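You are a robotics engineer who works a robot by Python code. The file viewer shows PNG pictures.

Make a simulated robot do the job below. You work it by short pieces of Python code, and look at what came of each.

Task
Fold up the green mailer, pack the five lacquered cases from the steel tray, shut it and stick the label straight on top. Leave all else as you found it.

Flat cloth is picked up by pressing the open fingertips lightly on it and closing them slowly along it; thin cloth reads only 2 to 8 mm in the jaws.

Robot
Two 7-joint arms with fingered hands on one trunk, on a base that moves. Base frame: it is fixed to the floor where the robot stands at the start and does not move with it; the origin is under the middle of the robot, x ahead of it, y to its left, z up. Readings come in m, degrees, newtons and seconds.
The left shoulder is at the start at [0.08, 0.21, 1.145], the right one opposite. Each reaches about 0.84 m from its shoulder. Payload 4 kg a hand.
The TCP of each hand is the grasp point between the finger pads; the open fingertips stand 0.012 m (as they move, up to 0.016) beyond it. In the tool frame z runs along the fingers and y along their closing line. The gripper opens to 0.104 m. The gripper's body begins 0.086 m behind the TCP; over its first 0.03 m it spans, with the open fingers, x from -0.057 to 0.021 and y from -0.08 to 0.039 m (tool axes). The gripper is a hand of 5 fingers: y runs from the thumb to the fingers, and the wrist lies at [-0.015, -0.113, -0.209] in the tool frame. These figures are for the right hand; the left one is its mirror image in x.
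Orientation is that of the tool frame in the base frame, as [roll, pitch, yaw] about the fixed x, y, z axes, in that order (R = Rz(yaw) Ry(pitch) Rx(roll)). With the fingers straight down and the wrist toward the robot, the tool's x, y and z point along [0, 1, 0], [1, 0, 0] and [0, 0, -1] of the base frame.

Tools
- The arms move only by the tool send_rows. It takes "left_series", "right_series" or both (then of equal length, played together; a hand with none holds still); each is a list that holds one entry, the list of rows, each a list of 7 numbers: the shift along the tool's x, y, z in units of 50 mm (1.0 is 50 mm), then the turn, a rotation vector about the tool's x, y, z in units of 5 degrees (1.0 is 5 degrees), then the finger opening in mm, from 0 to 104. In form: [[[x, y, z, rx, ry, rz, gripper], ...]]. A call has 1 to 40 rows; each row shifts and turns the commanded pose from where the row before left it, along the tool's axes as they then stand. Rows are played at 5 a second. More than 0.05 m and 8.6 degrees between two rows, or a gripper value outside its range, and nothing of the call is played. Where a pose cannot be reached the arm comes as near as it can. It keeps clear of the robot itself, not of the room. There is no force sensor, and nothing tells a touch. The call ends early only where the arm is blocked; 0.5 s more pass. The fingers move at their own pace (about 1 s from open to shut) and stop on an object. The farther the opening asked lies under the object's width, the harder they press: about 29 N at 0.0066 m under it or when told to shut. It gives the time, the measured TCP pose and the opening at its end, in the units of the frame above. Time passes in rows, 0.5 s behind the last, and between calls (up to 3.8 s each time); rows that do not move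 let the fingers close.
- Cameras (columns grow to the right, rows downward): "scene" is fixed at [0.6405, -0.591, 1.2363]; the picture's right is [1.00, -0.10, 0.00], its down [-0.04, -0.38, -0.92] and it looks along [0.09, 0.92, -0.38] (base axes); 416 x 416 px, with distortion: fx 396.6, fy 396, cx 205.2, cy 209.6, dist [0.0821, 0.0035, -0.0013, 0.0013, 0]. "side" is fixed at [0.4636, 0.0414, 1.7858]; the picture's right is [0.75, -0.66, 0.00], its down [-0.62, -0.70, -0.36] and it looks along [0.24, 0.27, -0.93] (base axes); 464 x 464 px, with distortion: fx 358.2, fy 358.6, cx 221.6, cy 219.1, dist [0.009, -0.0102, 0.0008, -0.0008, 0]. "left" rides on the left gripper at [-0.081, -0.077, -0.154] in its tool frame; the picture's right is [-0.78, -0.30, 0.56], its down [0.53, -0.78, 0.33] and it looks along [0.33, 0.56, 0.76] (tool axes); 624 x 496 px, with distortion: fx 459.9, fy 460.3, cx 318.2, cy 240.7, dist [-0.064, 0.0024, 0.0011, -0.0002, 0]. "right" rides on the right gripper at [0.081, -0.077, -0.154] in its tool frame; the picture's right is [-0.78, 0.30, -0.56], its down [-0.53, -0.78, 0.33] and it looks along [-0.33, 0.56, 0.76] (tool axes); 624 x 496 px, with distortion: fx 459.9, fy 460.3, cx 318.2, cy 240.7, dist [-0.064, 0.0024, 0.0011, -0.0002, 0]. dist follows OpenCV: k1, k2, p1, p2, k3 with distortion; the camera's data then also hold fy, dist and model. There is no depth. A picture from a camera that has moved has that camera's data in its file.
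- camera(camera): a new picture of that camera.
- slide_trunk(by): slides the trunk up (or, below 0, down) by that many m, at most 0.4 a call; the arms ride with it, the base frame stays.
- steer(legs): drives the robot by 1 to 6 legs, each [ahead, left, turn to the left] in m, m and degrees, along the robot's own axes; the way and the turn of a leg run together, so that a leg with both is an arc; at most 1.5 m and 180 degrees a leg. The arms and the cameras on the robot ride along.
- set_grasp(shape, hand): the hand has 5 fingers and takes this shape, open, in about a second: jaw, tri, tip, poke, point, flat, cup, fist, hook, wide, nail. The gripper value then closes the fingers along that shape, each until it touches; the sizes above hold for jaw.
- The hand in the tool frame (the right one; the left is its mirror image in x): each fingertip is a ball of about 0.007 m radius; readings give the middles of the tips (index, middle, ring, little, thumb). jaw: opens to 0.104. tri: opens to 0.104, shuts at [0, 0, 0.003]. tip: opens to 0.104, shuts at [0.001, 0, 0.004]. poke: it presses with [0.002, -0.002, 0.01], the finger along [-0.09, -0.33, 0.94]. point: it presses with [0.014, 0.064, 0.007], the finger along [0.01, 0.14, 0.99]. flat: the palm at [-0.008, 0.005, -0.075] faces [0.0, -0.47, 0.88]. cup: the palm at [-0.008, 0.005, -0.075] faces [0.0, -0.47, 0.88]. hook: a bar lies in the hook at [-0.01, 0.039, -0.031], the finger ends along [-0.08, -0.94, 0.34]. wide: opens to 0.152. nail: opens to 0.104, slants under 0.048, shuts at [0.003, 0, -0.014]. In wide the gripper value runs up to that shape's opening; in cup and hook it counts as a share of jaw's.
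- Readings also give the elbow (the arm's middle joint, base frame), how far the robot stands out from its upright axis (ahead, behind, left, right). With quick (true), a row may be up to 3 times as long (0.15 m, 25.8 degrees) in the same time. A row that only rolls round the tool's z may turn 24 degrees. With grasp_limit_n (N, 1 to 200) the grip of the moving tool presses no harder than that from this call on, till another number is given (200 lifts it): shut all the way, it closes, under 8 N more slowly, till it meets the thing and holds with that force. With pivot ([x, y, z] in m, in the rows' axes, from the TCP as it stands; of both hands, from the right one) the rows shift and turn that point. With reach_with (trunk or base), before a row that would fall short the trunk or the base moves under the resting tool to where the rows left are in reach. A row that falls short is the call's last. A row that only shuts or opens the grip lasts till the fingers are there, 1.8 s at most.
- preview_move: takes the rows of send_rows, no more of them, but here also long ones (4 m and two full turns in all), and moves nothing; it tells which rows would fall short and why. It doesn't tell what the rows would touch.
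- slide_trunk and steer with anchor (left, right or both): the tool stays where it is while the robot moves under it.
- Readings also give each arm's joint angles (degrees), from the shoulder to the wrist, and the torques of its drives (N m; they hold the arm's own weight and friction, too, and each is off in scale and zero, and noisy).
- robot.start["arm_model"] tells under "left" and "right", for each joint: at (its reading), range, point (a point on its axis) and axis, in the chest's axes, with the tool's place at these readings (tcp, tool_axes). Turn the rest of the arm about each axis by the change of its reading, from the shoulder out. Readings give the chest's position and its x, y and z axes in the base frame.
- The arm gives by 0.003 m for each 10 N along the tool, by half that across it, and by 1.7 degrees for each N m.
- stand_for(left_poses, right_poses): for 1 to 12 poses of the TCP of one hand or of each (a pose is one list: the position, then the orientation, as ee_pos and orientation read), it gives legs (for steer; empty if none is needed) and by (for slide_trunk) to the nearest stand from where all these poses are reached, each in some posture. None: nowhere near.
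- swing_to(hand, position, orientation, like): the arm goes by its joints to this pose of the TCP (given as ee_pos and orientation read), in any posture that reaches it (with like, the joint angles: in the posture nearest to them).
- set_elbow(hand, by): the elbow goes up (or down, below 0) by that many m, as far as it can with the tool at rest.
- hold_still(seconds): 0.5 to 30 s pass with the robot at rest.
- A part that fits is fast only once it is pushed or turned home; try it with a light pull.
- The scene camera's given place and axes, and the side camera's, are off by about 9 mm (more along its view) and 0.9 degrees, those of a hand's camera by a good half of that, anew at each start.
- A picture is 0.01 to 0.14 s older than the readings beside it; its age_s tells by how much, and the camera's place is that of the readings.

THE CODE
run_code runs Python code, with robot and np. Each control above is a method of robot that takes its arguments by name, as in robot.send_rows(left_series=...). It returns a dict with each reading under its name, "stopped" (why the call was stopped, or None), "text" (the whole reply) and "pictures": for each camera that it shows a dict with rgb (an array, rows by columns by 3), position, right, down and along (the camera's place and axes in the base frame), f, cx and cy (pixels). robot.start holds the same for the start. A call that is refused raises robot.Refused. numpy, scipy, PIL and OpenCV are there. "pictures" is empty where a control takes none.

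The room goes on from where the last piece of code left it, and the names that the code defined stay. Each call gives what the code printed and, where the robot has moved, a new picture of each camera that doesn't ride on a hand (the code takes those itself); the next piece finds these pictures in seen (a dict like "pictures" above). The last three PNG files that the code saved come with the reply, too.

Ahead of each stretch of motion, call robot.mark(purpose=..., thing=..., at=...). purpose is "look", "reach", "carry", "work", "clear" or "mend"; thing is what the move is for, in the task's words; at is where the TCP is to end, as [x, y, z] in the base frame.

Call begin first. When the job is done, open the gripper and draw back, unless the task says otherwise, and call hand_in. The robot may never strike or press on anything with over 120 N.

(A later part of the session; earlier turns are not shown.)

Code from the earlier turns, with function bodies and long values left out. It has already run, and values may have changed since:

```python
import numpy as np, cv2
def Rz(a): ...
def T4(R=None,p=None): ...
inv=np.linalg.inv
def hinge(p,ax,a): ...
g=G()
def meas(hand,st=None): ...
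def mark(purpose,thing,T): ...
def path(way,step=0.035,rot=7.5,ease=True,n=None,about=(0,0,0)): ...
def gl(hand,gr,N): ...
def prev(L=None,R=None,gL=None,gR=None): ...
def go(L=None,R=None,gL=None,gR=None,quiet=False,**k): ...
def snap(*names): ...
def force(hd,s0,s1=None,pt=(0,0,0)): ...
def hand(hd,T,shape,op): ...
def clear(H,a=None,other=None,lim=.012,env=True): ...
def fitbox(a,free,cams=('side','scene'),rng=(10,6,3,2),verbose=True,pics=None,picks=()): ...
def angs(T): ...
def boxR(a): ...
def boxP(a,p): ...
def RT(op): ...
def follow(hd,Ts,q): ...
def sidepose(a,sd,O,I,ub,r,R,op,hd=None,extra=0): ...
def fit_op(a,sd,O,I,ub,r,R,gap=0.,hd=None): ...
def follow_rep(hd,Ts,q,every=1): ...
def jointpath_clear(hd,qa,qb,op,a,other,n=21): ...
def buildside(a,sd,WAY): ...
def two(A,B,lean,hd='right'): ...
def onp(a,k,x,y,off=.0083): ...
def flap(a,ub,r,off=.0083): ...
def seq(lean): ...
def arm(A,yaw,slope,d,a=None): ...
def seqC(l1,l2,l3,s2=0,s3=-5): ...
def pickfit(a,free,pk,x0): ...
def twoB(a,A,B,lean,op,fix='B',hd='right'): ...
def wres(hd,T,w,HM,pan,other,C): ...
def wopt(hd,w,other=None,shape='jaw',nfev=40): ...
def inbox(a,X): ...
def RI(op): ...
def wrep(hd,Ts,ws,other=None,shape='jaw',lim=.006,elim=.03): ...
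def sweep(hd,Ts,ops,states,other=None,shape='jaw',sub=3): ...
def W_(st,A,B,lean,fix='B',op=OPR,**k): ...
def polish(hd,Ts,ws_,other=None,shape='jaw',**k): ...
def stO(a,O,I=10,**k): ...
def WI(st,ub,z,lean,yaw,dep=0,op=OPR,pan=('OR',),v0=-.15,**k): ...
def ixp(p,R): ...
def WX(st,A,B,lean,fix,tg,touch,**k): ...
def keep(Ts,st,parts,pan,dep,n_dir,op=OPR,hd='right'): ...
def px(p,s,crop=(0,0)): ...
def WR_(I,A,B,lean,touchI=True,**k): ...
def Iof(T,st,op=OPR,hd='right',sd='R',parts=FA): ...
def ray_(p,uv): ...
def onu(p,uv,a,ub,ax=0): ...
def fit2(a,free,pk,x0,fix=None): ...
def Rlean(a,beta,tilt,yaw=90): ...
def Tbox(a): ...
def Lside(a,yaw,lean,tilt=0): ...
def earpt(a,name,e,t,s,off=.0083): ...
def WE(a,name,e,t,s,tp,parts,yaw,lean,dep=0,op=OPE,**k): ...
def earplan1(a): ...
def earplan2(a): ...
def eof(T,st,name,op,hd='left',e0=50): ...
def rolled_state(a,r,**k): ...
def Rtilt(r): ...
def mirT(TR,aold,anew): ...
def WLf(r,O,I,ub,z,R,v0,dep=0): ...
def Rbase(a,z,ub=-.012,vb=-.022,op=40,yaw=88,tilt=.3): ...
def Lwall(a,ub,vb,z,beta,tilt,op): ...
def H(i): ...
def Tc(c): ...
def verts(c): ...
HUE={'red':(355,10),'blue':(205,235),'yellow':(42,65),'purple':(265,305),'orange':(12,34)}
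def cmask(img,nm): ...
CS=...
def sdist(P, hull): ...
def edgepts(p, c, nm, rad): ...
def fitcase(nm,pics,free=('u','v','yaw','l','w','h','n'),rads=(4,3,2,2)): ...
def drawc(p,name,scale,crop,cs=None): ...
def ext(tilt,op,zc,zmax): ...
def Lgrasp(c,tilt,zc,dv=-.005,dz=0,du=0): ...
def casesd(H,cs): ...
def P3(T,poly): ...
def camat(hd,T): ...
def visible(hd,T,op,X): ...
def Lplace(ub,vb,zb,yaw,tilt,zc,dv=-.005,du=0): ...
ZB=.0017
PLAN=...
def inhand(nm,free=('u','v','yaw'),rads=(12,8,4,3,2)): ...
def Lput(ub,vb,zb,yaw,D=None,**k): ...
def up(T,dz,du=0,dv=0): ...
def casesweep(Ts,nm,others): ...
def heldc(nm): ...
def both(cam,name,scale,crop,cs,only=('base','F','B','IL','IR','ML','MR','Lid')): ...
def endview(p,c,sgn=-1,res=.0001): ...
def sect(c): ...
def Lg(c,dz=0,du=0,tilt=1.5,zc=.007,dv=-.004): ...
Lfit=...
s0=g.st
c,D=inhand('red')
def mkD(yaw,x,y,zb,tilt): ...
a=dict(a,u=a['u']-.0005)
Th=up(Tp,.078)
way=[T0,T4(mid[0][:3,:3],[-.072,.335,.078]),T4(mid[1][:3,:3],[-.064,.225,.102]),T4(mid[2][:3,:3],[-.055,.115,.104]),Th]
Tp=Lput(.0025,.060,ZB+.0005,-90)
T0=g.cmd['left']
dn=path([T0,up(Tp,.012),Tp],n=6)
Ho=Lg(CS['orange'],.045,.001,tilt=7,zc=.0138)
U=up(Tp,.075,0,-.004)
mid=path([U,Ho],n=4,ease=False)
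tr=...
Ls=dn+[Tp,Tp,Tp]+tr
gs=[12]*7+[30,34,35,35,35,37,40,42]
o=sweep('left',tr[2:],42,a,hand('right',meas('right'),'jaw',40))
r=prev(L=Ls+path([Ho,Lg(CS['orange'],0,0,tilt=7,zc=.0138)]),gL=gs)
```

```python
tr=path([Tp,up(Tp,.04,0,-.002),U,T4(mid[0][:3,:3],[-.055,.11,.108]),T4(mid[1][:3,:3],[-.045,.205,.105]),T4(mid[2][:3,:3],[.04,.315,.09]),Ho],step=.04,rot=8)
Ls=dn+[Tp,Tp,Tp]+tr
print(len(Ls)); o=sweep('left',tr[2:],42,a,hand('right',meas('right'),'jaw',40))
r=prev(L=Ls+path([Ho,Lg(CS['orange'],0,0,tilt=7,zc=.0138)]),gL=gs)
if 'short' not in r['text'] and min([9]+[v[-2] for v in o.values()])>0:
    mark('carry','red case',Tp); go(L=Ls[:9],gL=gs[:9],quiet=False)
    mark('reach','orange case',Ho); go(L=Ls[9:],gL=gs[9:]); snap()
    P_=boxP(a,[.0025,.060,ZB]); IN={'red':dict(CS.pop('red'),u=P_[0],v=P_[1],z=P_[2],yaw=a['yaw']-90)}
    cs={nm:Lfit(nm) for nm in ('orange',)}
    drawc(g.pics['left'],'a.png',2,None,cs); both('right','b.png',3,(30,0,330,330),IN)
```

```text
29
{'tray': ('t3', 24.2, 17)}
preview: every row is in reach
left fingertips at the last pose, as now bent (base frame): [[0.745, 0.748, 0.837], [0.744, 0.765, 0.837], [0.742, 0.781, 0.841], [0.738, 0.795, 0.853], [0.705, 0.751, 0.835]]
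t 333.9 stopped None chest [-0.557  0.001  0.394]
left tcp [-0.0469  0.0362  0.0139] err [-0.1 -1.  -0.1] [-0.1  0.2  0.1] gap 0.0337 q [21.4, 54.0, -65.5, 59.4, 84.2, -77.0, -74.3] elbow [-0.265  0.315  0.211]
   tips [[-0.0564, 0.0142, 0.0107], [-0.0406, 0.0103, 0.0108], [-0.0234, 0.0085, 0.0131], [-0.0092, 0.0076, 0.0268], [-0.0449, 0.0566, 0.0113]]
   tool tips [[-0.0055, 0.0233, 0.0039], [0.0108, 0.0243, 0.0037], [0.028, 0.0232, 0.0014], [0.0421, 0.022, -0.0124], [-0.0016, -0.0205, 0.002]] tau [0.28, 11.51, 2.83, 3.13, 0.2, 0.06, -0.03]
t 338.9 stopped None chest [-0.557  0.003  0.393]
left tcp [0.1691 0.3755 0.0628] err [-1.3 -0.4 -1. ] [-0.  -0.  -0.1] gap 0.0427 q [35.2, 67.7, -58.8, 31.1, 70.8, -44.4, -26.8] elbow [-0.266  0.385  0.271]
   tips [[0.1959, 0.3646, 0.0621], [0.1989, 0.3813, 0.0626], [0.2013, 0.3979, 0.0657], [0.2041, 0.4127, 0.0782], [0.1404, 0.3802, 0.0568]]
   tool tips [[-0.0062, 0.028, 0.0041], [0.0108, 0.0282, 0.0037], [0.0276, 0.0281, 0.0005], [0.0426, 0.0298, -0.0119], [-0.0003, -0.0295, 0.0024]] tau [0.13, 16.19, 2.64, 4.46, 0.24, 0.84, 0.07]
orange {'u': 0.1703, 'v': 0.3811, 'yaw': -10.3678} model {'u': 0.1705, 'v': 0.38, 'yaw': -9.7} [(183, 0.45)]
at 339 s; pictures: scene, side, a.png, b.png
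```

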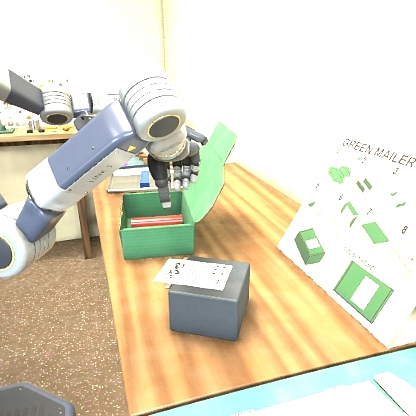

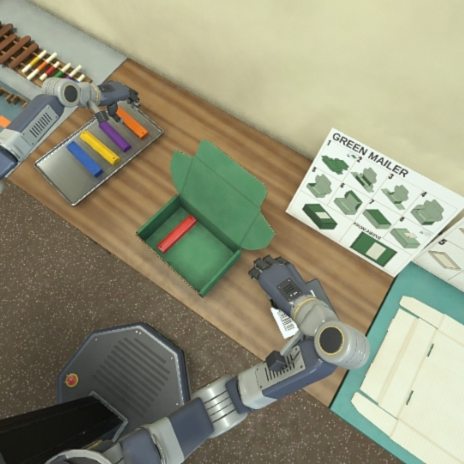

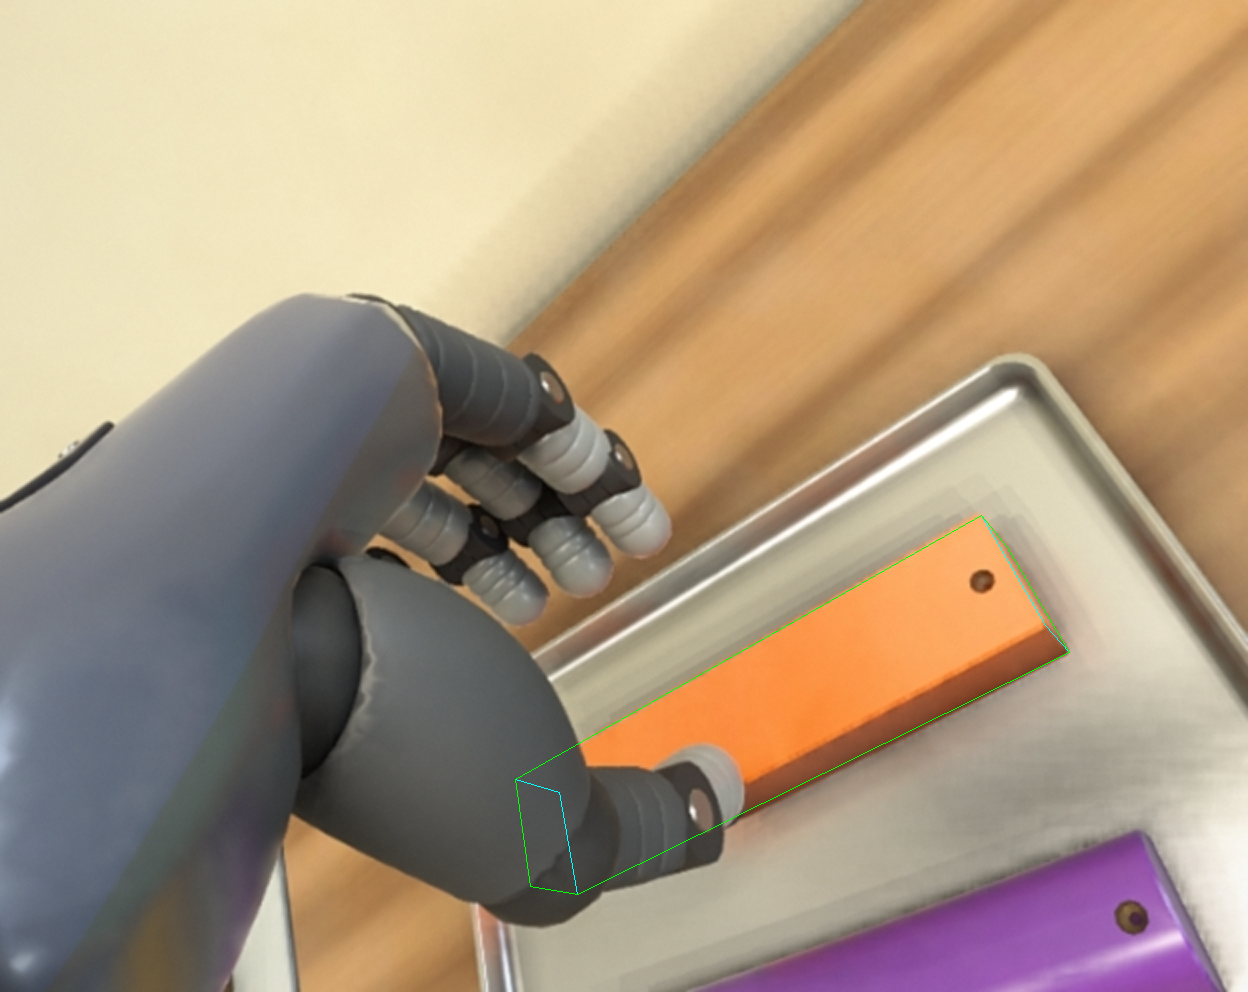

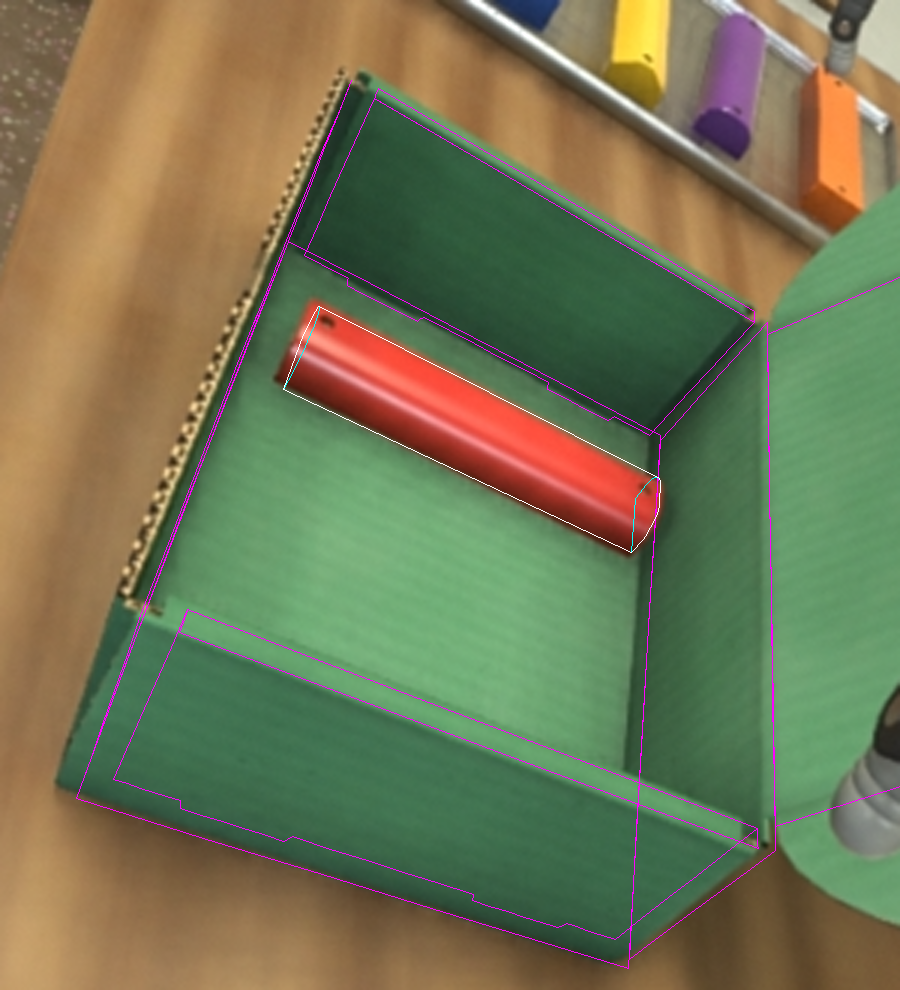

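```python
def refit(free=('u','v','yaw'),**k):
    b=fitbox(a,list(free),cams=('side','scene','right'),**k); b['v']+=.0012; b['u']-=.0005; return b
a=refit(('u','v','yaw','F','B','Lid'))
CS['orange'].update(u=.171,v=.3805,yaw=-10.0)
def pick(nm,tilt,zc,op,du=0,lim=16,dv=-.003,lift=.03):
    c=CS[nm]; Tg0=Lg(c,0,du,tilt,zc,dv); Tg=Lg(c,0,0,tilt,zc,dv)
    print('clear',casesd(hand('left',Tg0,'jaw',op),CS))
    Ls=path([g.cmd['left'],Lg(c,.015,du,tilt,zc,dv),Tg0],n=5)+[Tg0,Tg,Tg,Tg,Tg]; gs=[op]*6+[32,26,18,12]
    r=prev(L=Ls,gL=gs); assert 'short' not in r['text']
    mark('reach',nm+' case',Tg); go(L=Ls,gL=gs,grasp_limit_n=lim); g.Tgrip=meas('left')
    assert 0.024<g.st['left_finger_gap']<0.032
    if lift:
        Ls=[up(Tg,z*lift/.034) for z in(.004,.010,.018,.027,.034)]; mark('carry',nm+' case',boxP(a,[PLAN[nm]['ub'],PLAN[nm]['vb'],PLAN[nm]['zb']+.014])); go(L=Ls)
    snap('left'); c0=dict(c); CS[nm]=dict(c,z=.0045+meas('left')[2,3]-g.Tgrip[2,3]); cc,D=inhand(nm); CS[nm]=c0
    drawc(g.pics['left'],'a.png',3,(200,130,560,450),{nm:cc}); print(D.round(4)); return D
D=pick('orange',7,.0142,42,lift=.034)
```

```text
fit {'u': (-54.1, 0.1), 'v': (-22.1, 0.1), 'yaw': (-8.3, 0.1), 'F': (85.4, 0.2), 'B': (87.7, 0.3), 'Lid': (-24.7, 0.4)} [('side', 446, 0.9), ('scene', 321, 0.99), ('right', 249, 0.38)]
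clear {'orange': ('i3', 6.4)}
preview: every row is in reach
left fingertips at the last pose, as now bent (base frame): [[0.753, 0.749, 0.839], [0.752, 0.766, 0.839], [0.751, 0.783, 0.842], [0.75, 0.797, 0.855], [0.696, 0.752, 0.833]]
t 341.6 stopped None chest [-0.557  0.003  0.393]
left tcp [0.1702 0.3773 0.019 ] err [ 0.1 -0.3 -0.2] [-0.  -0.1  0.1] gap 0.0275 q [31.6, 65.3, -55.4, 22.9, 73.7, -40.0, -35.4] elbow [-0.262  0.368  0.257]
   tips [[0.1902, 0.3689, 0.0176], [0.1936, 0.3843, 0.0174], [0.1955, 0.3999, 0.0209], [0.1951, 0.4169, 0.0335], [0.1514, 0.38, 0.0148]]
   tool tips [[-0.0049, 0.0208, 0.004], [0.0109, 0.0215, 0.0043], [0.0266, 0.0211, 0.0007], [0.0433, 0.0194, -0.0122], [-0.0006, -0.0193, 0.0018]] tau [-0.33, 16.34, 2.02, 3.96, 0.34, 0.61, -0.01]
t 343.2 stopped None chest [-0.557  0.003  0.393]
left tcp [0.1699 0.3784 0.0522] err [-0.1  0.8 -1. ] [-0.  -0.   0.2] gap 0.0274 q [34.8, 67.3, -59.2, 29.4, 72.4, -43.2, -28.7] elbow [-0.266  0.382  0.27 ]
   tips [[0.1895, 0.3684, 0.0508], [0.1932, 0.3864, 0.0521], [0.1953, 0.403, 0.055], [0.1948, 0.418, 0.0667], [0.1512, 0.3811, 0.0481]]
   tool tips [[-0.0065, 0.0207, 0.004], [0.0119, 0.0214, 0.0027], [0.0286, 0.021, -0.0002], [0.0433, 0.0194, -0.0122], [-0.0006, -0.0193, 0.0018]] tau [-0.25, 17.15, 2.65, 4.07, 0.36, 0.86, 0.03]
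orange in hand {'u': 0.1738, 'v': 0.3801, 'z': 0.0377, 'yaw': -8.5814} [(160, 0.45)]
[[ 0.0221  0.9998  0.      0.0023]
 [ 0.9923 -0.022   0.1219  0.0017]
 [ 0.1218 -0.0027 -0.9925  0.0148]
 [ 0.      0.      0.      1.    ]]
at 343 s; pictures: scene, side, a.png
```

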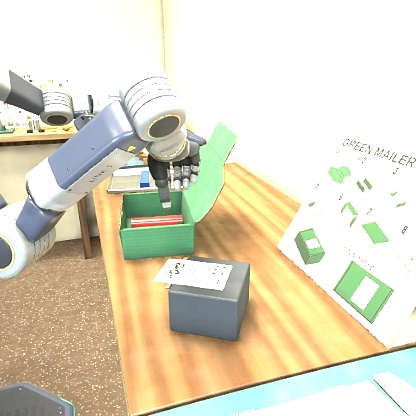

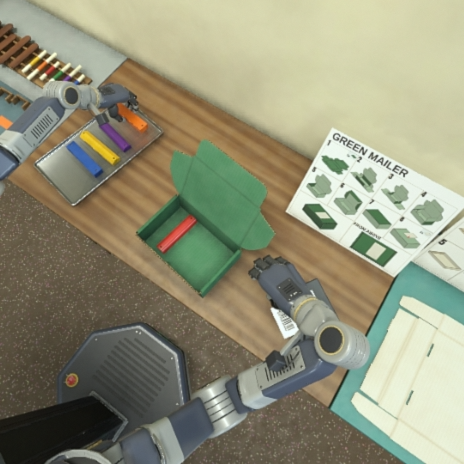

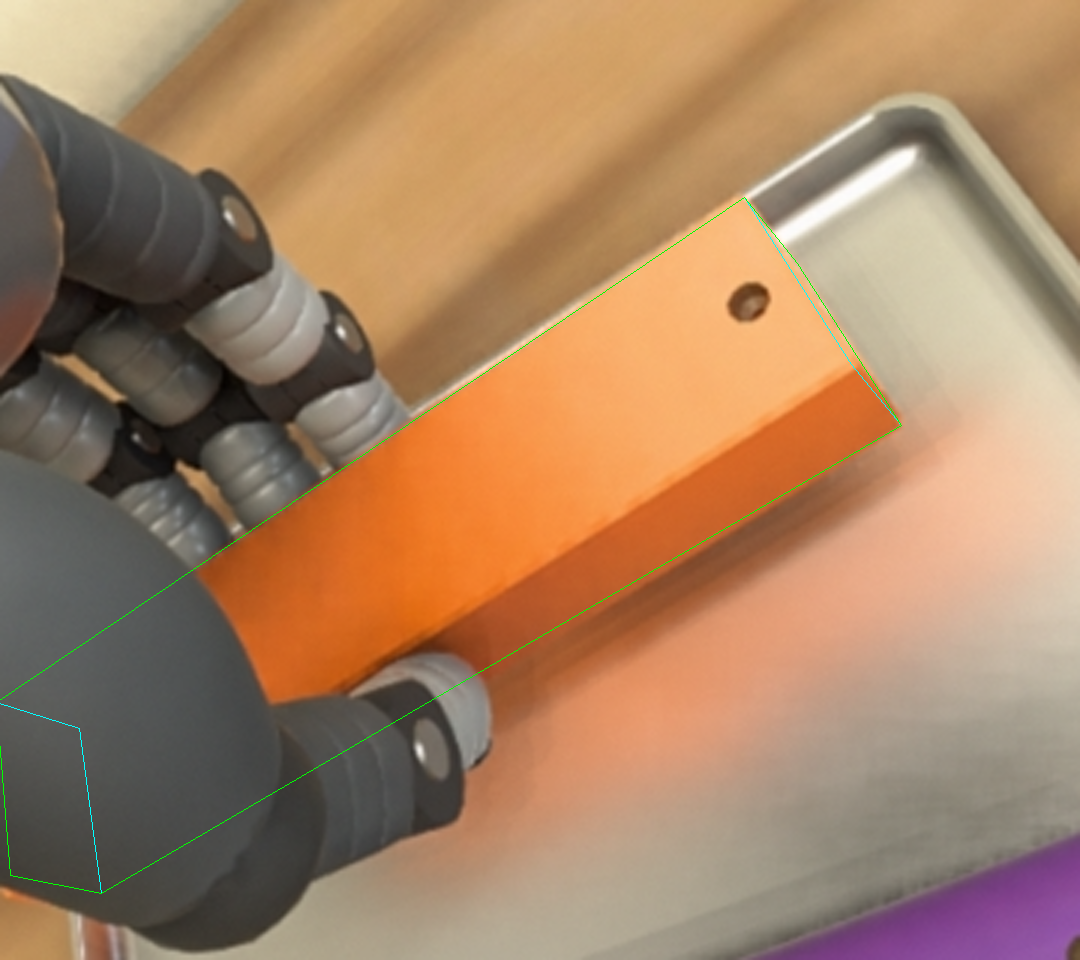

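```python
c,info=fitcase_in=None,None
def fitin(nm,cams=('right','side')):
    CS['_']=IN[nm]; HUE['_']=HUE[nm]
    try:
        old=cmask; globals()['cmask']=lambda img,n:old(img,nm)
        c,info=fitcase('_',[g.pics[k] for k in cams],free=('u','v','yaw'),rads=(6,4,2,2))
    finally: CS.pop('_'); globals()['cmask']=old
    print(nm,'in box',inbox(a,[c['u'],c['v'],c['z']]).round(4),round(c['yaw']-a['yaw'],1),info); return c
snap('right','side'); IN['red']=fitin('red')
g.D=mkD(1.0,.0028,-.0002,.0157,7)
def rolled(T,deg,pt): # turn about the box's v axis through world point pt; + = more tilt
    return hinge(pt,boxR(a)@np.array([0,-1.,0]),deg)@T
Tp=Lput(.0245,-.0315,ZB,0); Tp=rolled(Tp,3.5,boxP(a,[.010,0,ZB])); Tp=up(Tp,.0008)
print(angs(Tp),clear(hand('left',Tp,'jaw',27.5),a,lim=.008,env=False),clear(hand('left',up(Tp,0,-.002),'jaw',34),a,lim=.008,env=False))
T0=g.cmd['left']; Th=up(Tp,.075,-.008); mid=path([T0,Th],n=4,ease=False)
way=[T0,T4(mid[0][:3,:3],[.075,.325,.078]),T4(mid[1][:3,:3],[-.01,.235,.104]),T4(mid[2][:3,:3],[-.042,.08,.106]),Th]
Ls=path(way,step=.036,rot=7); dn=path([Th,up(Tp,.03,-.003),up(Tp,.008,-.001),Tp],n=6); print(len(Ls))
oth={k:v for k,v in {**CS,**IN}.items() if k!='orange'}
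o=casesweep(Ls+dn,'orange',oth); o2=sweep('left',Ls+dn[:-1],27.5,a,hand('right',meas('right'),'jaw',40))
r=prev(L=Ls+dn)
```

```text
red in box [0.004  0.0581 0.0017] -91.1 [(136, 0.21), (55, 0.25)]
(-9, 10, 0) {'base': ('t3', 3.2), 'B': ('m1', 4.7), 'Lid': ('m1', 6.7)} {'base': ('t3', 2.6), 'B': ('m1', 4.8), 'Lid': ('m1', 6.5)}
17
case {'MR': ('case', 7.0, 17), 'IR': ('case', 7.0, 17), 'eBR': ('case', 11.9, 18), 'red': ('case', 4.4, 22), 'base': ('case', 0.9, 22)}
{'tray': ('t3', 17.5, 0), 'table': ('t3', 11.1, 21), 'B': ('m1', 5.8, 21), 'Lid': ('m1', 5.9, 21)}
preview: every row is in reach
left fingertips at the last pose, as now bent (base frame): [[0.641, 0.278, 0.838], [0.64, 0.295, 0.839], [0.638, 0.312, 0.842], [0.633, 0.326, 0.854], [0.601, 0.28, 0.833]]
at 343 s; pictures: scene, side
```

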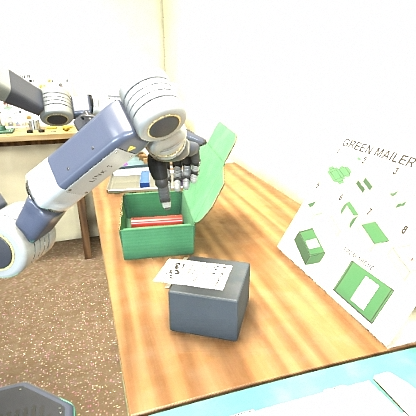

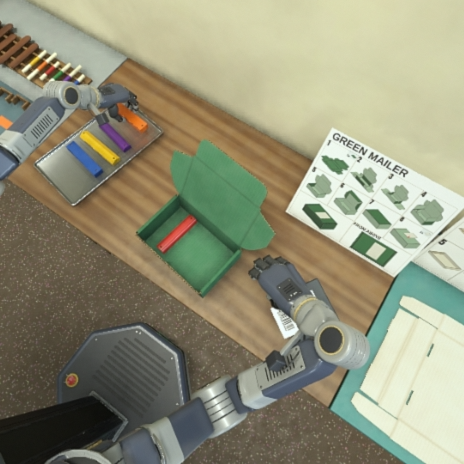

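```python
mark('carry','orange case',Tp); go(L=Ls); snap()
both('left','a.png',2,None,{'orange':heldc('orange'),**IN}); both('right','b.png',3,(30,0,330,330),{'orange':heldc('orange'),**IN})
```

```text
t 347.6 stopped None chest [-0.557  0.002  0.393]
left tcp [-0.0456 -0.0581  0.0928] err [ 0.5 -0.2 -1.1] [ 0.2 -0.1 -0.1] gap 0.0275 q [7.8, 48.8, -73.5, 92.8, 5.8, -81.5, 61.7] elbow [-0.261  0.261  0.19 ]
   tips [[-0.0259, -0.068, 0.0926], [-0.0224, -0.0499, 0.0941], [-0.0199, -0.0334, 0.096], [-0.0219, -0.0182, 0.1086], [-0.0634, -0.0549, 0.0875]]
   tool tips [[-0.0065, 0.0207, 0.004], [0.0119, 0.0214, 0.0027], [0.0286, 0.0215, 0.0009], [0.0433, 0.0194, -0.0122], [0.0002, -0.0188, 0.0019]] tau [0.18, 10.05, 3.68, 3.96, -0.97, 0.59, -0.01]
at 348 s; pictures: scene, side, a.png, b.png
```

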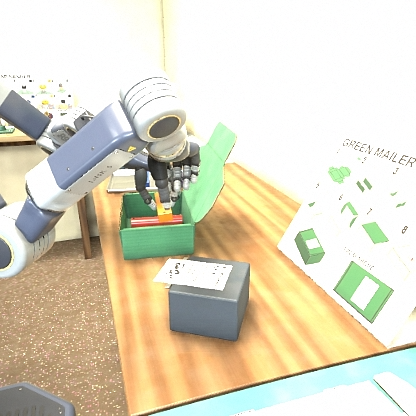

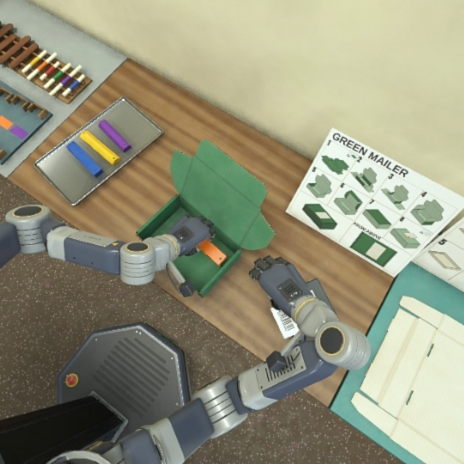

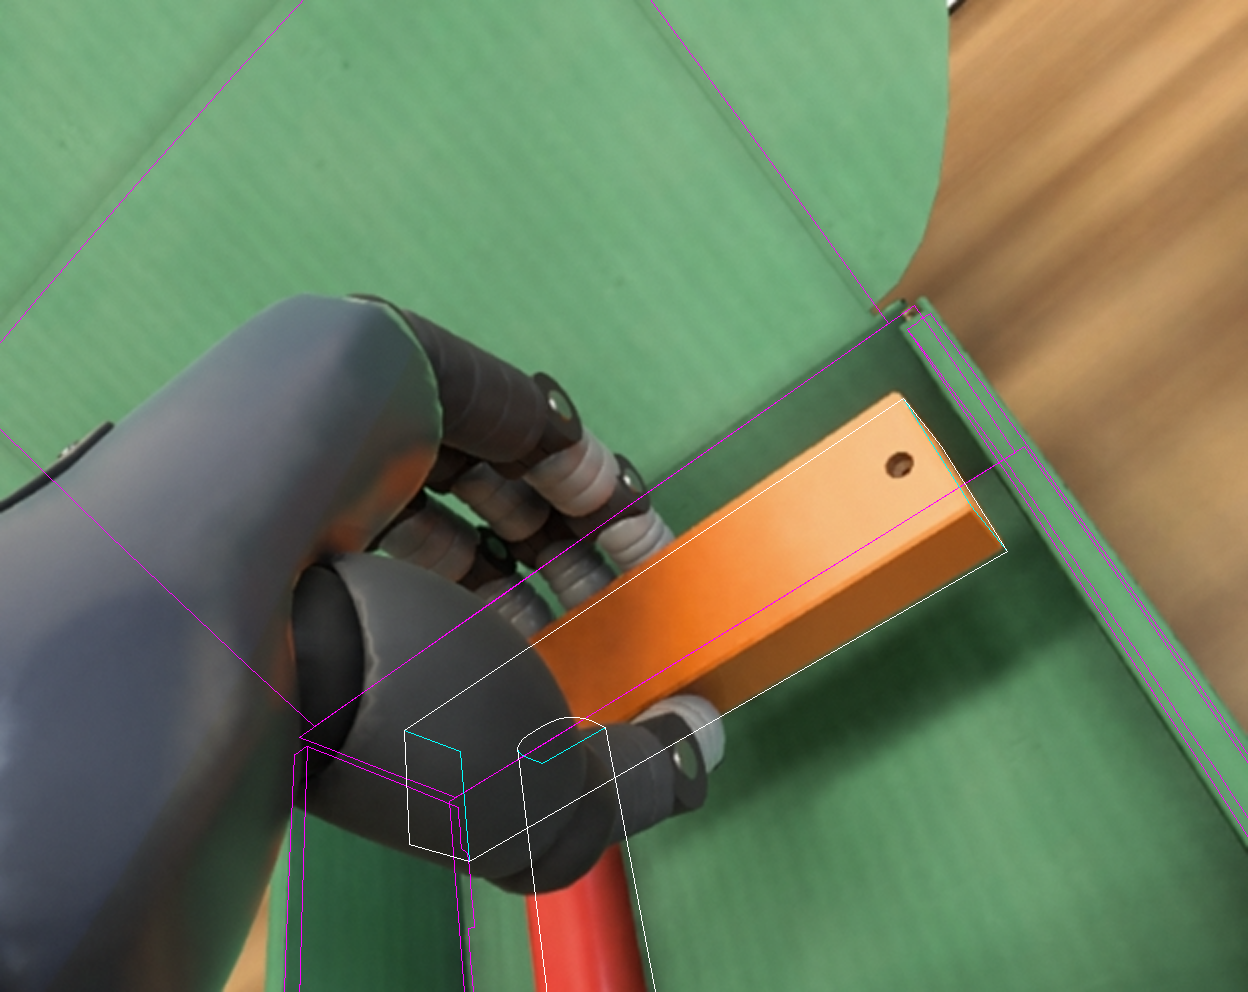

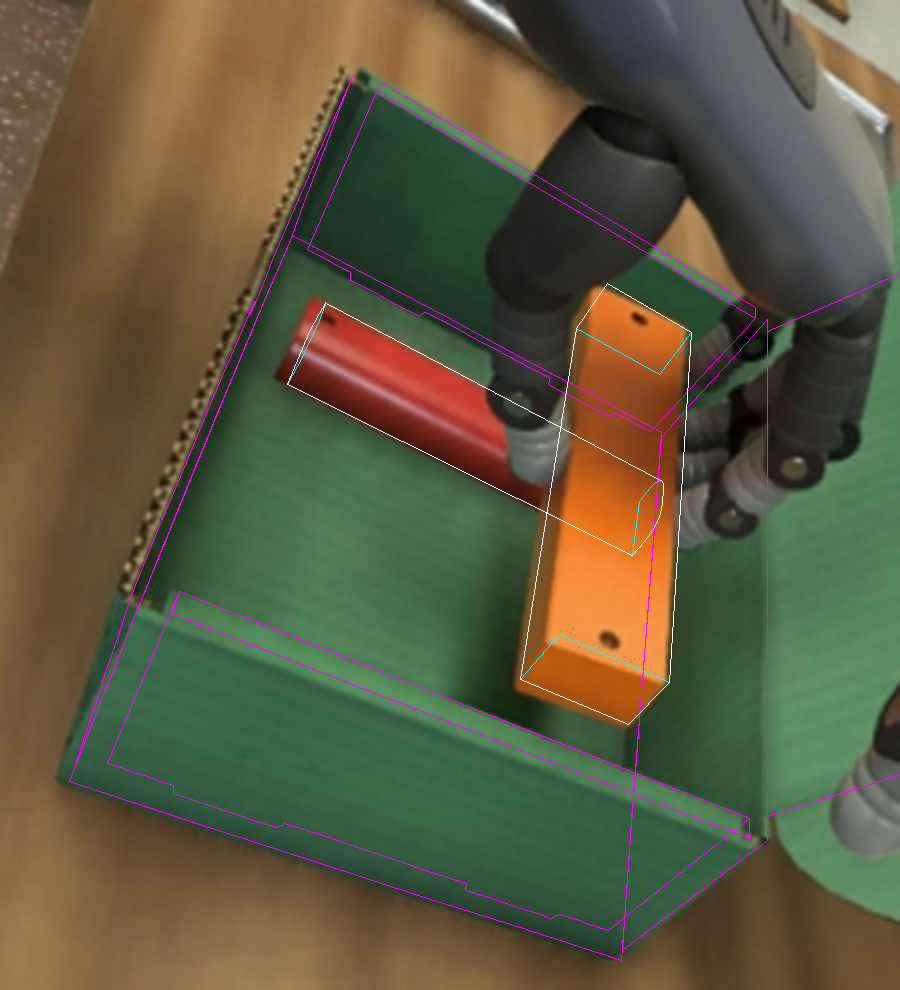

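```python
def place(nm,Tp,rel,nxt,Hn,way,op_rel=35,op_next=42,ub=None):
    T0=g.cmd['left']; dn=path([T0,up(Tp,.03,*(rel[:2]*1.2)),up(Tp,.008),Tp],n=6); Tr=up(Tp,rel[2],rel[0],rel[1]); Tr1=up(Tp,rel[2]/2,rel[0]/2,rel[1]/2)
    U=up(Tr,.088-Tr[2,3],*(rel[:2]*1.5)); mid=path([U,Hn],n=len(way)+1,ease=False)
    tr=path([Tr,up(Tr,.03),U]+[T4(m[:3,:3],w) for m,w in zip(mid,way)]+[Hn],step=.04,rot=8)
    L1=dn+[Tp,Tr1,Tr]; g1=[12]*7+[op_rel-4,op_rel]; g2=[op_rel]*3+[op_rel+3,op_next]
    print(len(L1),len(tr),'rel',clear(hand('left',Tr,'jaw',op_rel),a,lim=.008,env=False),casesd(hand('left',Tr,'jaw',op_rel),IN))
    o=sweep('left',tr[2:],gl('left',g2,len(tr))[2:],a,hand('right',meas('right'),'jaw',40))
    r=prev(L=L1+tr,gL=g1+g2); assert 'short' not in r['text'] and min([9]+[v[-2] for v in o.values()])>0
    mark('carry',nm+' case',Tp); go(L=L1,gL=g1)
    T=Tp@g.D; IN[nm]=dict(CS.pop(nm),u=T[0,3],v=T[1,3],z=PLAN[nm]['zb'],yaw=np.degrees(np.arctan2(T[1,0],T[0,0])))
    mark('reach',nxt,Hn); go(L=tr,gL=g2); snap()
Tp=Lput(.026,-.0315,ZB,0); Tp=rolled(Tp,3.5,boxP(a,[.0115,0,ZB])); Tp=up(Tp,.0008)
Hn=Lg(CS['blue'],.045,-.001,tilt=0,zc=.0148,dv=-.003)
place('orange',Tp,np.array([-.002,0,0]),'blue case',Hn,[[-.045,.08,.104],[-.035,.27,.09]])
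a=refit(); IN['orange']=fitin('orange'); cs={nm:Lfit(nm) for nm in CS}
drawc(g.pics['left'],'a.png',2,None,cs); both('right','b.png',3,(30,0,330,330),IN)
```

```text
9 16 rel {'base': ('t3', 2.6), 'B': ('m1', 3.1), 'Lid': ('m1', 4.8)} {}
{'tray': ('i3', 27.8, 13)}
preview: every row is in reach
left fingertips at the last pose, as now bent (base frame): [[0.56, 0.737, 0.881], [0.559, 0.754, 0.882], [0.558, 0.771, 0.884], [0.555, 0.786, 0.897], [0.519, 0.741, 0.883]]
t 349.9 stopped None chest [-0.557  0.002  0.393]
left tcp [-0.0387 -0.0584  0.0172] err [-0.1 -0.2 -1.7] [ 0.2 -0.  -0.1] gap 0.0338 q [9.3, 42.7, -78.5, 84.1, -0.6, -70.2, 65.3] elbow [-0.288  0.264  0.17 ]
   tips [[-0.0153, -0.0689, 0.0179], [-0.012, -0.0521, 0.0175], [-0.01, -0.035, 0.021], [-0.0114, -0.0194, 0.0334], [-0.0581, -0.0548, 0.0113]]
   tool tips [[-0.0065, 0.0245, 0.0038], [0.0106, 0.0249, 0.0044], [0.0278, 0.0247, 0.0009], [0.043, 0.0231, -0.012], [0.0003, -0.0205, 0.0022]] tau [-0.28, 9.1, 3.32, 4.26, -0.76, 0.28, 0.0]
t 354.2 stopped None chest [-0.558  0.004  0.393]
left tcp [-0.0132  0.4073  0.0638] err [ 0.3 -0.9 -1. ] [-0.  -0.2 -0.1] gap 0.0407 q [73.0, 58.4, -76.0, 79.1, 62.8, -59.1, -11.1] elbow [-0.426  0.46   0.229]
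   tips [[0.0136, 0.3969, 0.0594], [0.0158, 0.4129, 0.0594], [0.0191, 0.43, 0.0637], [0.0254, 0.4446, 0.075], [-0.0405, 0.4122, 0.0601]]
   tool tips [[-0.0056, 0.0281, 0.0045], [0.0105, 0.0276, 0.0045], [0.0279, 0.0279, 0.0002], [0.0434, 0.0316, -0.0111], [0.0001, -0.0278, 0.0036]] tau [-0.41, 11.09, 4.63, 3.64, 0.07, 0.75, 0.08]
fit {'u': (-54.1, 0.1), 'v': (-21.9, 0.1), 'yaw': (-8.4, 0.0)} [('side', 444, 0.93), ('scene', 327, 1.01), ('right', 252, 0.34)]
orange in box [ 0.0235 -0.0305  0.0017] 1.2 [(94, 0.49), (56, 0.49)]
blue {'u': -0.0111, 'v': 0.4109, 'yaw': -10.6299} model {'u': -0.012, 'v': 0.411, 'yaw': -9.85} [(147, 0.22)]
yellow {'u': 0.0468, 'v': 0.3995, 'yaw': -5.7948} model {'u': 0.048, 'v': 0.401, 'yaw': -6.9} [(139, 0.43)]
purple {'u': 0.1048, 'v': 0.3915, 'yaw': -12.8493} model {'u': 0.1055, 'v': 0.39, 'yaw': -13.0} [(150, 0.28)]
at 354 s; pictures: scene, side, a.png, b.png
```

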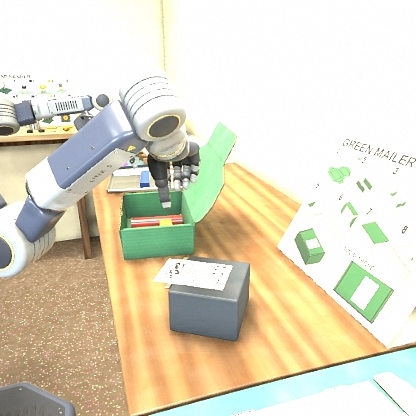

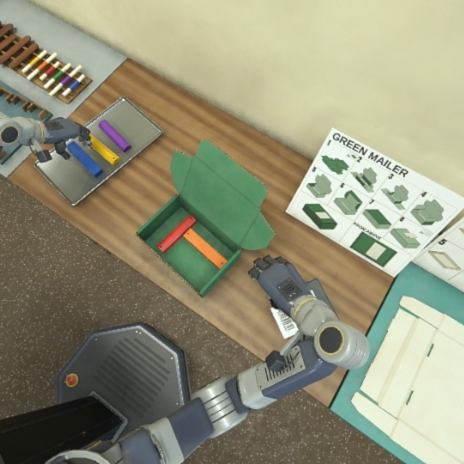

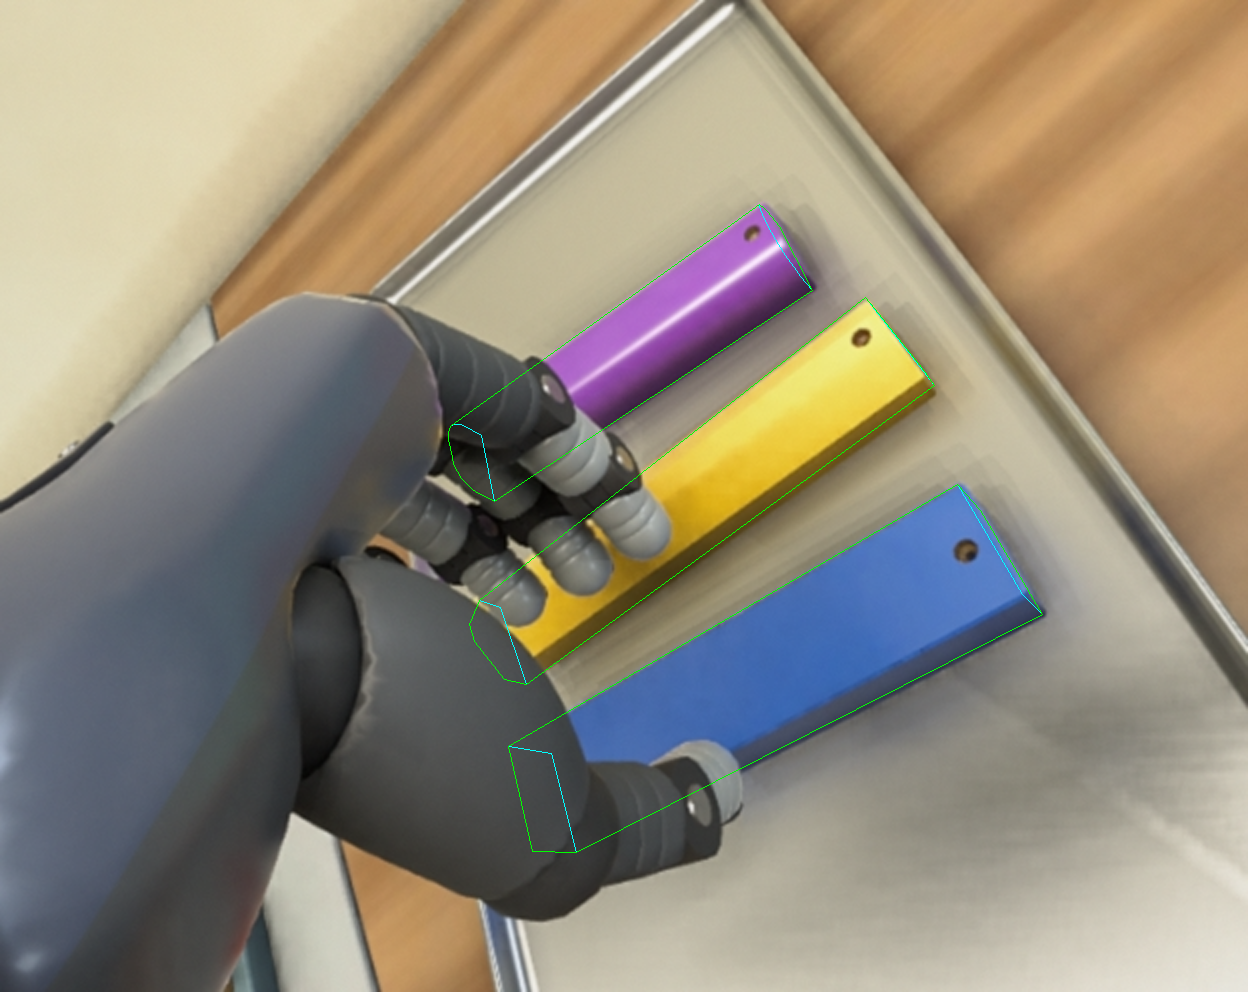

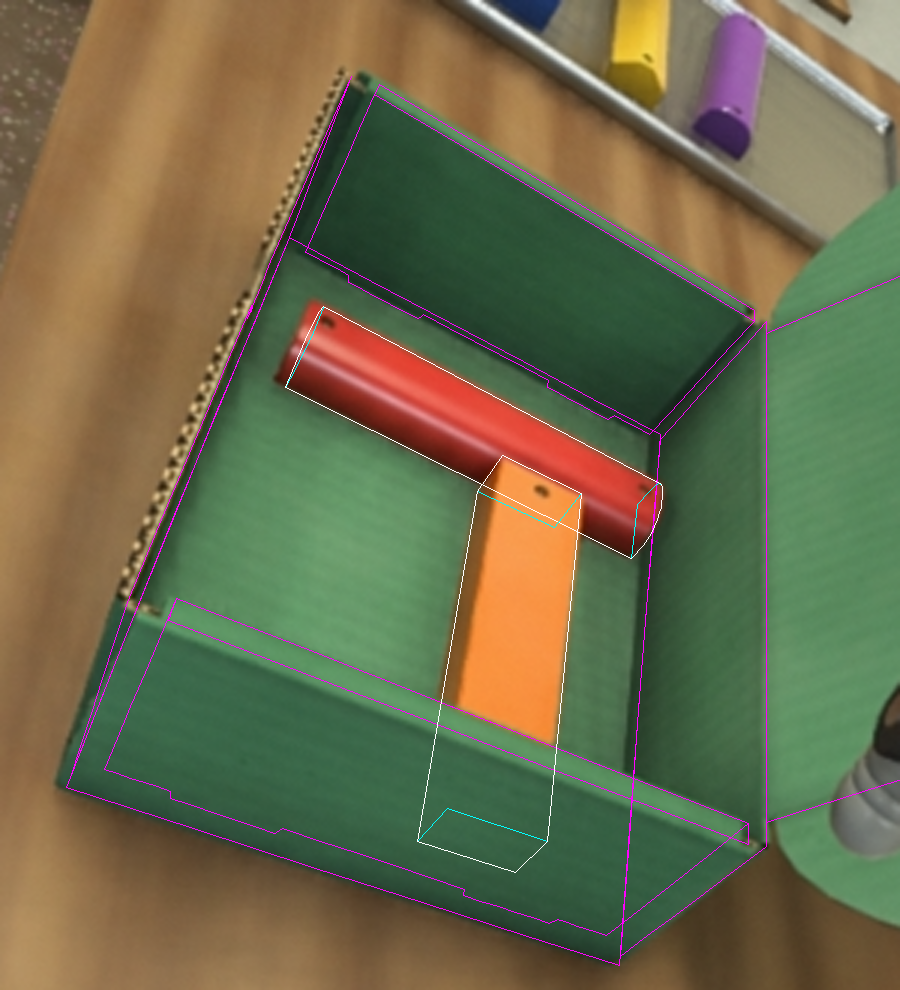

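```python
CS['blue'].update(u=-.012,yaw=-10.1); IN['orange']=dict(IN['orange'],u=IN['orange']['u']+.0008)
D=pick('blue',0,.0150,41,du=-.001,lift=.034)
g.D=mkD(np.degrees(np.arcsin(D[0,0])),.003,.0007,g.Tgrip[2,3]-.0033,0); print(g.D.round(4))
for ub in(-.029,-.031,-.033):
    Tp=Lput(ub,-.0305,ZB+.0003,0); Tr=up(Tp,0,-.0015)
    print(ub,clear(hand('left',Tp,'jaw',27.5),a,lim=.008,env=False),casesd(hand('left',Tp,'jaw',27.5),IN),clear(hand('left',Tr,'jaw',34),a,lim=.008,env=False),casesd(hand('left',Tr,'jaw',34),IN))
```

```text
clear {'blue': ('i3', 5.0), 'yellow': ('m3', 9.0)}
preview: every row is in reach
left fingertips at the last pose, as now bent (base frame): [[0.568, 0.737, 0.836], [0.567, 0.754, 0.836], [0.566, 0.771, 0.84], [0.568, 0.787, 0.852], [0.512, 0.741, 0.837]]
t 356.9 stopped None chest [-0.558  0.004  0.393]
left tcp [-0.0128  0.4072  0.0189] err [-0.3 -0.8 -1.1] [-0.  -0.2  0.1] gap 0.0259 q [72.6, 54.6, -78.5, 74.6, 61.6, -53.6, -14.3] elbow [-0.426  0.451  0.215]
   tips [[0.0063, 0.3976, 0.015], [0.0096, 0.4145, 0.016], [0.0124, 0.4312, 0.0194], [0.0124, 0.4462, 0.0314], [-0.0316, 0.41, 0.0152]]
   tool tips [[-0.0062, 0.0204, 0.004], [0.0111, 0.0208, 0.003], [0.028, 0.0207, -0.0004], [0.0428, 0.0181, -0.0124], [-0.0005, -0.019, 0.0036]] tau [-0.23, 11.15, 4.8, 4.04, 0.19, 0.81, 0.0]
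t 358.4 stopped None chest [-0.558  0.004  0.393]
left tcp [-0.0131  0.4063  0.0515] err [-0.6 -1.7 -2.5] [-0.  -0.2  0.1] gap 0.0261 q [72.7, 57.3, -76.4, 77.9, 62.3, -57.8, -11.9] elbow [-0.425  0.457  0.226]
   tips [[0.006, 0.3967, 0.0476], [0.0093, 0.4137, 0.0486], [0.0121, 0.4304, 0.052], [0.0121, 0.4454, 0.064], [-0.0319, 0.4091, 0.0478]]
   tool tips [[-0.0062, 0.0204, 0.004], [0.0111, 0.0208, 0.003], [0.028, 0.0207, -0.0004], [0.0428, 0.0181, -0.0124], [-0.0005, -0.019, 0.0036]] tau [0.12, 12.06, 5.15, 3.59, 0.23, 0.83, -0.01]
blue in hand {'u': -0.0071, 'v': 0.4104, 'z': 0.0371, 'yaw': -7.0397} [(138, 0.21)]
[[ 5.080e-02  9.987e-01 -0.000e+00  5.000e-03]
 [ 9.987e-01 -5.080e-02  3.500e-03  5.200e-03]
 [ 3.500e-03 -2.000e-04 -1.000e+00  1.440e-02]
 [ 0.000e+00  0.000e+00  0.000e+00  1.000e+00]]
[[ 5.080e-02  9.987e-01  0.000e+00  3.000e-03]
 [ 9.987e-01 -5.080e-02  0.000e+00  7.000e-04]
 [ 0.000e+00  0.000e+00 -1.000e+00  1.560e-02]
 [ 0.000e+00  0.000e+00  0.000e+00  1.000e+00]]
-0.029 {'base': ('i3', 5.1), 'F': ('t0', 4.5)} {'orange': ('m2', -1.4)} {'base': ('i3', 5.1), 'F': ('t0', 1.6)} {'orange': ('m2', -1.9)}
-0.031 {'base': ('i3', 5.1), 'F': ('t0', 2.5)} {'orange': ('m2', -0.1)} {'base': ('i3', 5.1), 'F': ('t0', -0.4)} {'orange': ('m2', -0.8)}
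-0.033 {'base': ('i3', 5.1), 'F': ('t0', 0.5)} {'orange': ('m2', 1.5)} {'base': ('i3', 5.1), 'F': ('t0', -2.4)} {'orange': ('m2', 0.6)}
at 358 s; pictures: scene, side, a.png
```

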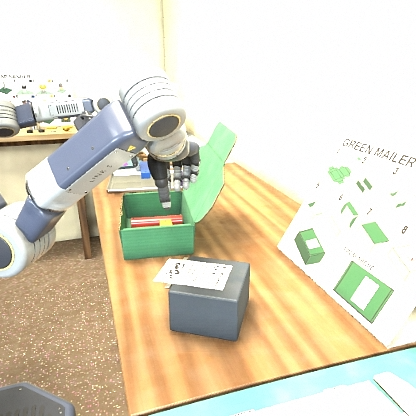

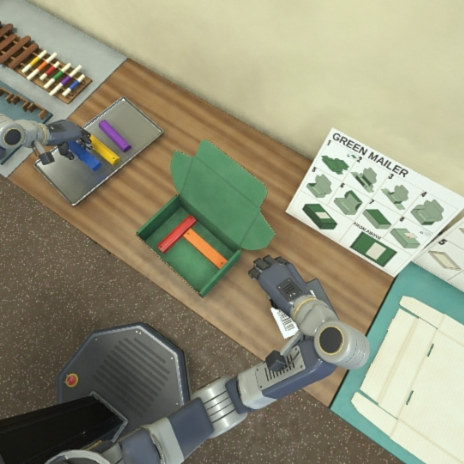

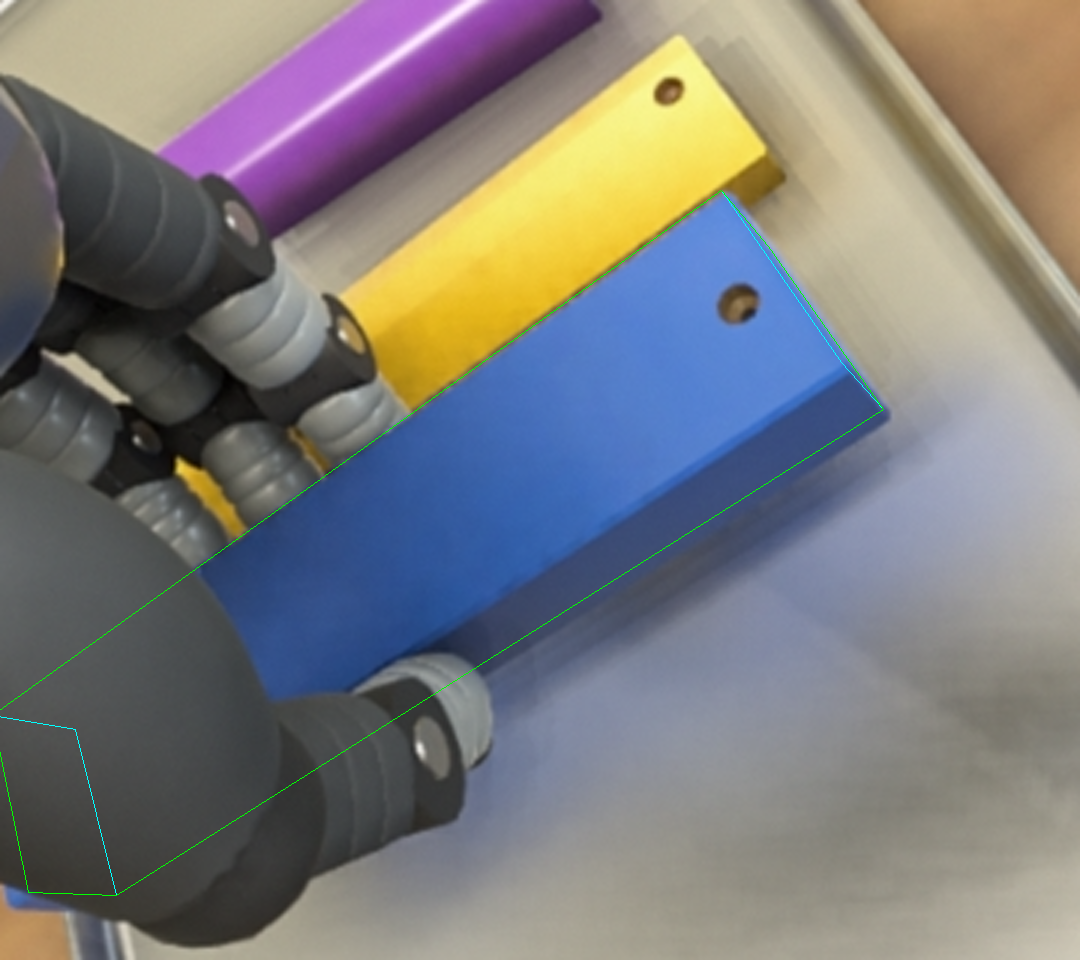

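```python
def carry(nm,Tp,way,hz=.075,hdu=0):
    T0=g.cmd['left']; Th=up(Tp,hz,hdu); mid=path([T0,Th],n=len(way)+1,ease=False)
    Ls=path([T0]+[T4(m[:3,:3],w) for m,w in zip(mid,way)]+[Th],step=.036,rot=7); dn=path([Th,Tp],n=6); print(len(Ls))
    oth={k:v for k,v in {**CS,**IN}.items() if k!=nm}
    o=casesweep(Ls,nm,oth); casesweep(dn,nm,oth); o2=sweep('left',Ls,27.5,a,hand('right',meas('right'),'jaw',40))
    r=prev(L=Ls+dn); assert 'short' not in r['text'] and min([9]+[v[1] for v in o.values()])>5 and min([9]+[v[-2] for v in o2.values()])>3
    mark('carry',nm+' case',Tp); go(L=Ls); snap()
    both('left','a.png',2,None,{nm:heldc(nm),**IN}); both('right','b.png',3,(30,0,330,330),{nm:heldc(nm),**IN})
g.D=mkD(2.3,.003,.001,.0156,0)
Tp=Lput(-.030,-.0305,ZB+.001,0)
carry('blue',Tp,[[-.035,.32,.085],[-.06,.21,.108],[-.083,.06,.108]],hz=.078,hdu=.004)
```

```text
16
case {}
case {'MR': ('case', 11.1, 0), 'IR': ('case', 10.5, 2), 'red': ('case', 5.2, 4), 'base': ('case', 1.1, 5)}
{'tray': ('i3', 21.9, 0)}
preview: every row is in reach
left fingertips at the last pose, as now bent (base frame): [[0.588, 0.274, 0.834], [0.587, 0.291, 0.835], [0.586, 0.308, 0.838], [0.583, 0.321, 0.85], [0.548, 0.277, 0.834]]
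t 362.7 stopped None chest [-0.557  0.001  0.393]
left tcp [-0.0868 -0.0498  0.0956] err [-0.6 -0.5 -0.7] [ 0.1 -0.2 -0.2] gap 0.0259 q [9.6, 55.9, -77.2, 96.2, 22.1, -88.3, 63.8] elbow [-0.241  0.27   0.222]
   tips [[-0.0682, -0.0596, 0.0917], [-0.065, -0.0431, 0.092], [-0.0612, -0.0262, 0.0961], [-0.061, -0.0112, 0.1081], [-0.1053, -0.0459, 0.0926]]
   tool tips [[-0.0061, 0.0201, 0.004], [0.0107, 0.0201, 0.0037], [0.028, 0.0207, -0.0004], [0.0428, 0.0181, -0.0124], [0.0003, -0.0189, 0.0029]] tau [0.28, 10.1, 4.09, 3.58, -0.85, 0.45, 0.0]
at 363 s; pictures: scene, side, a.png, b.png
```

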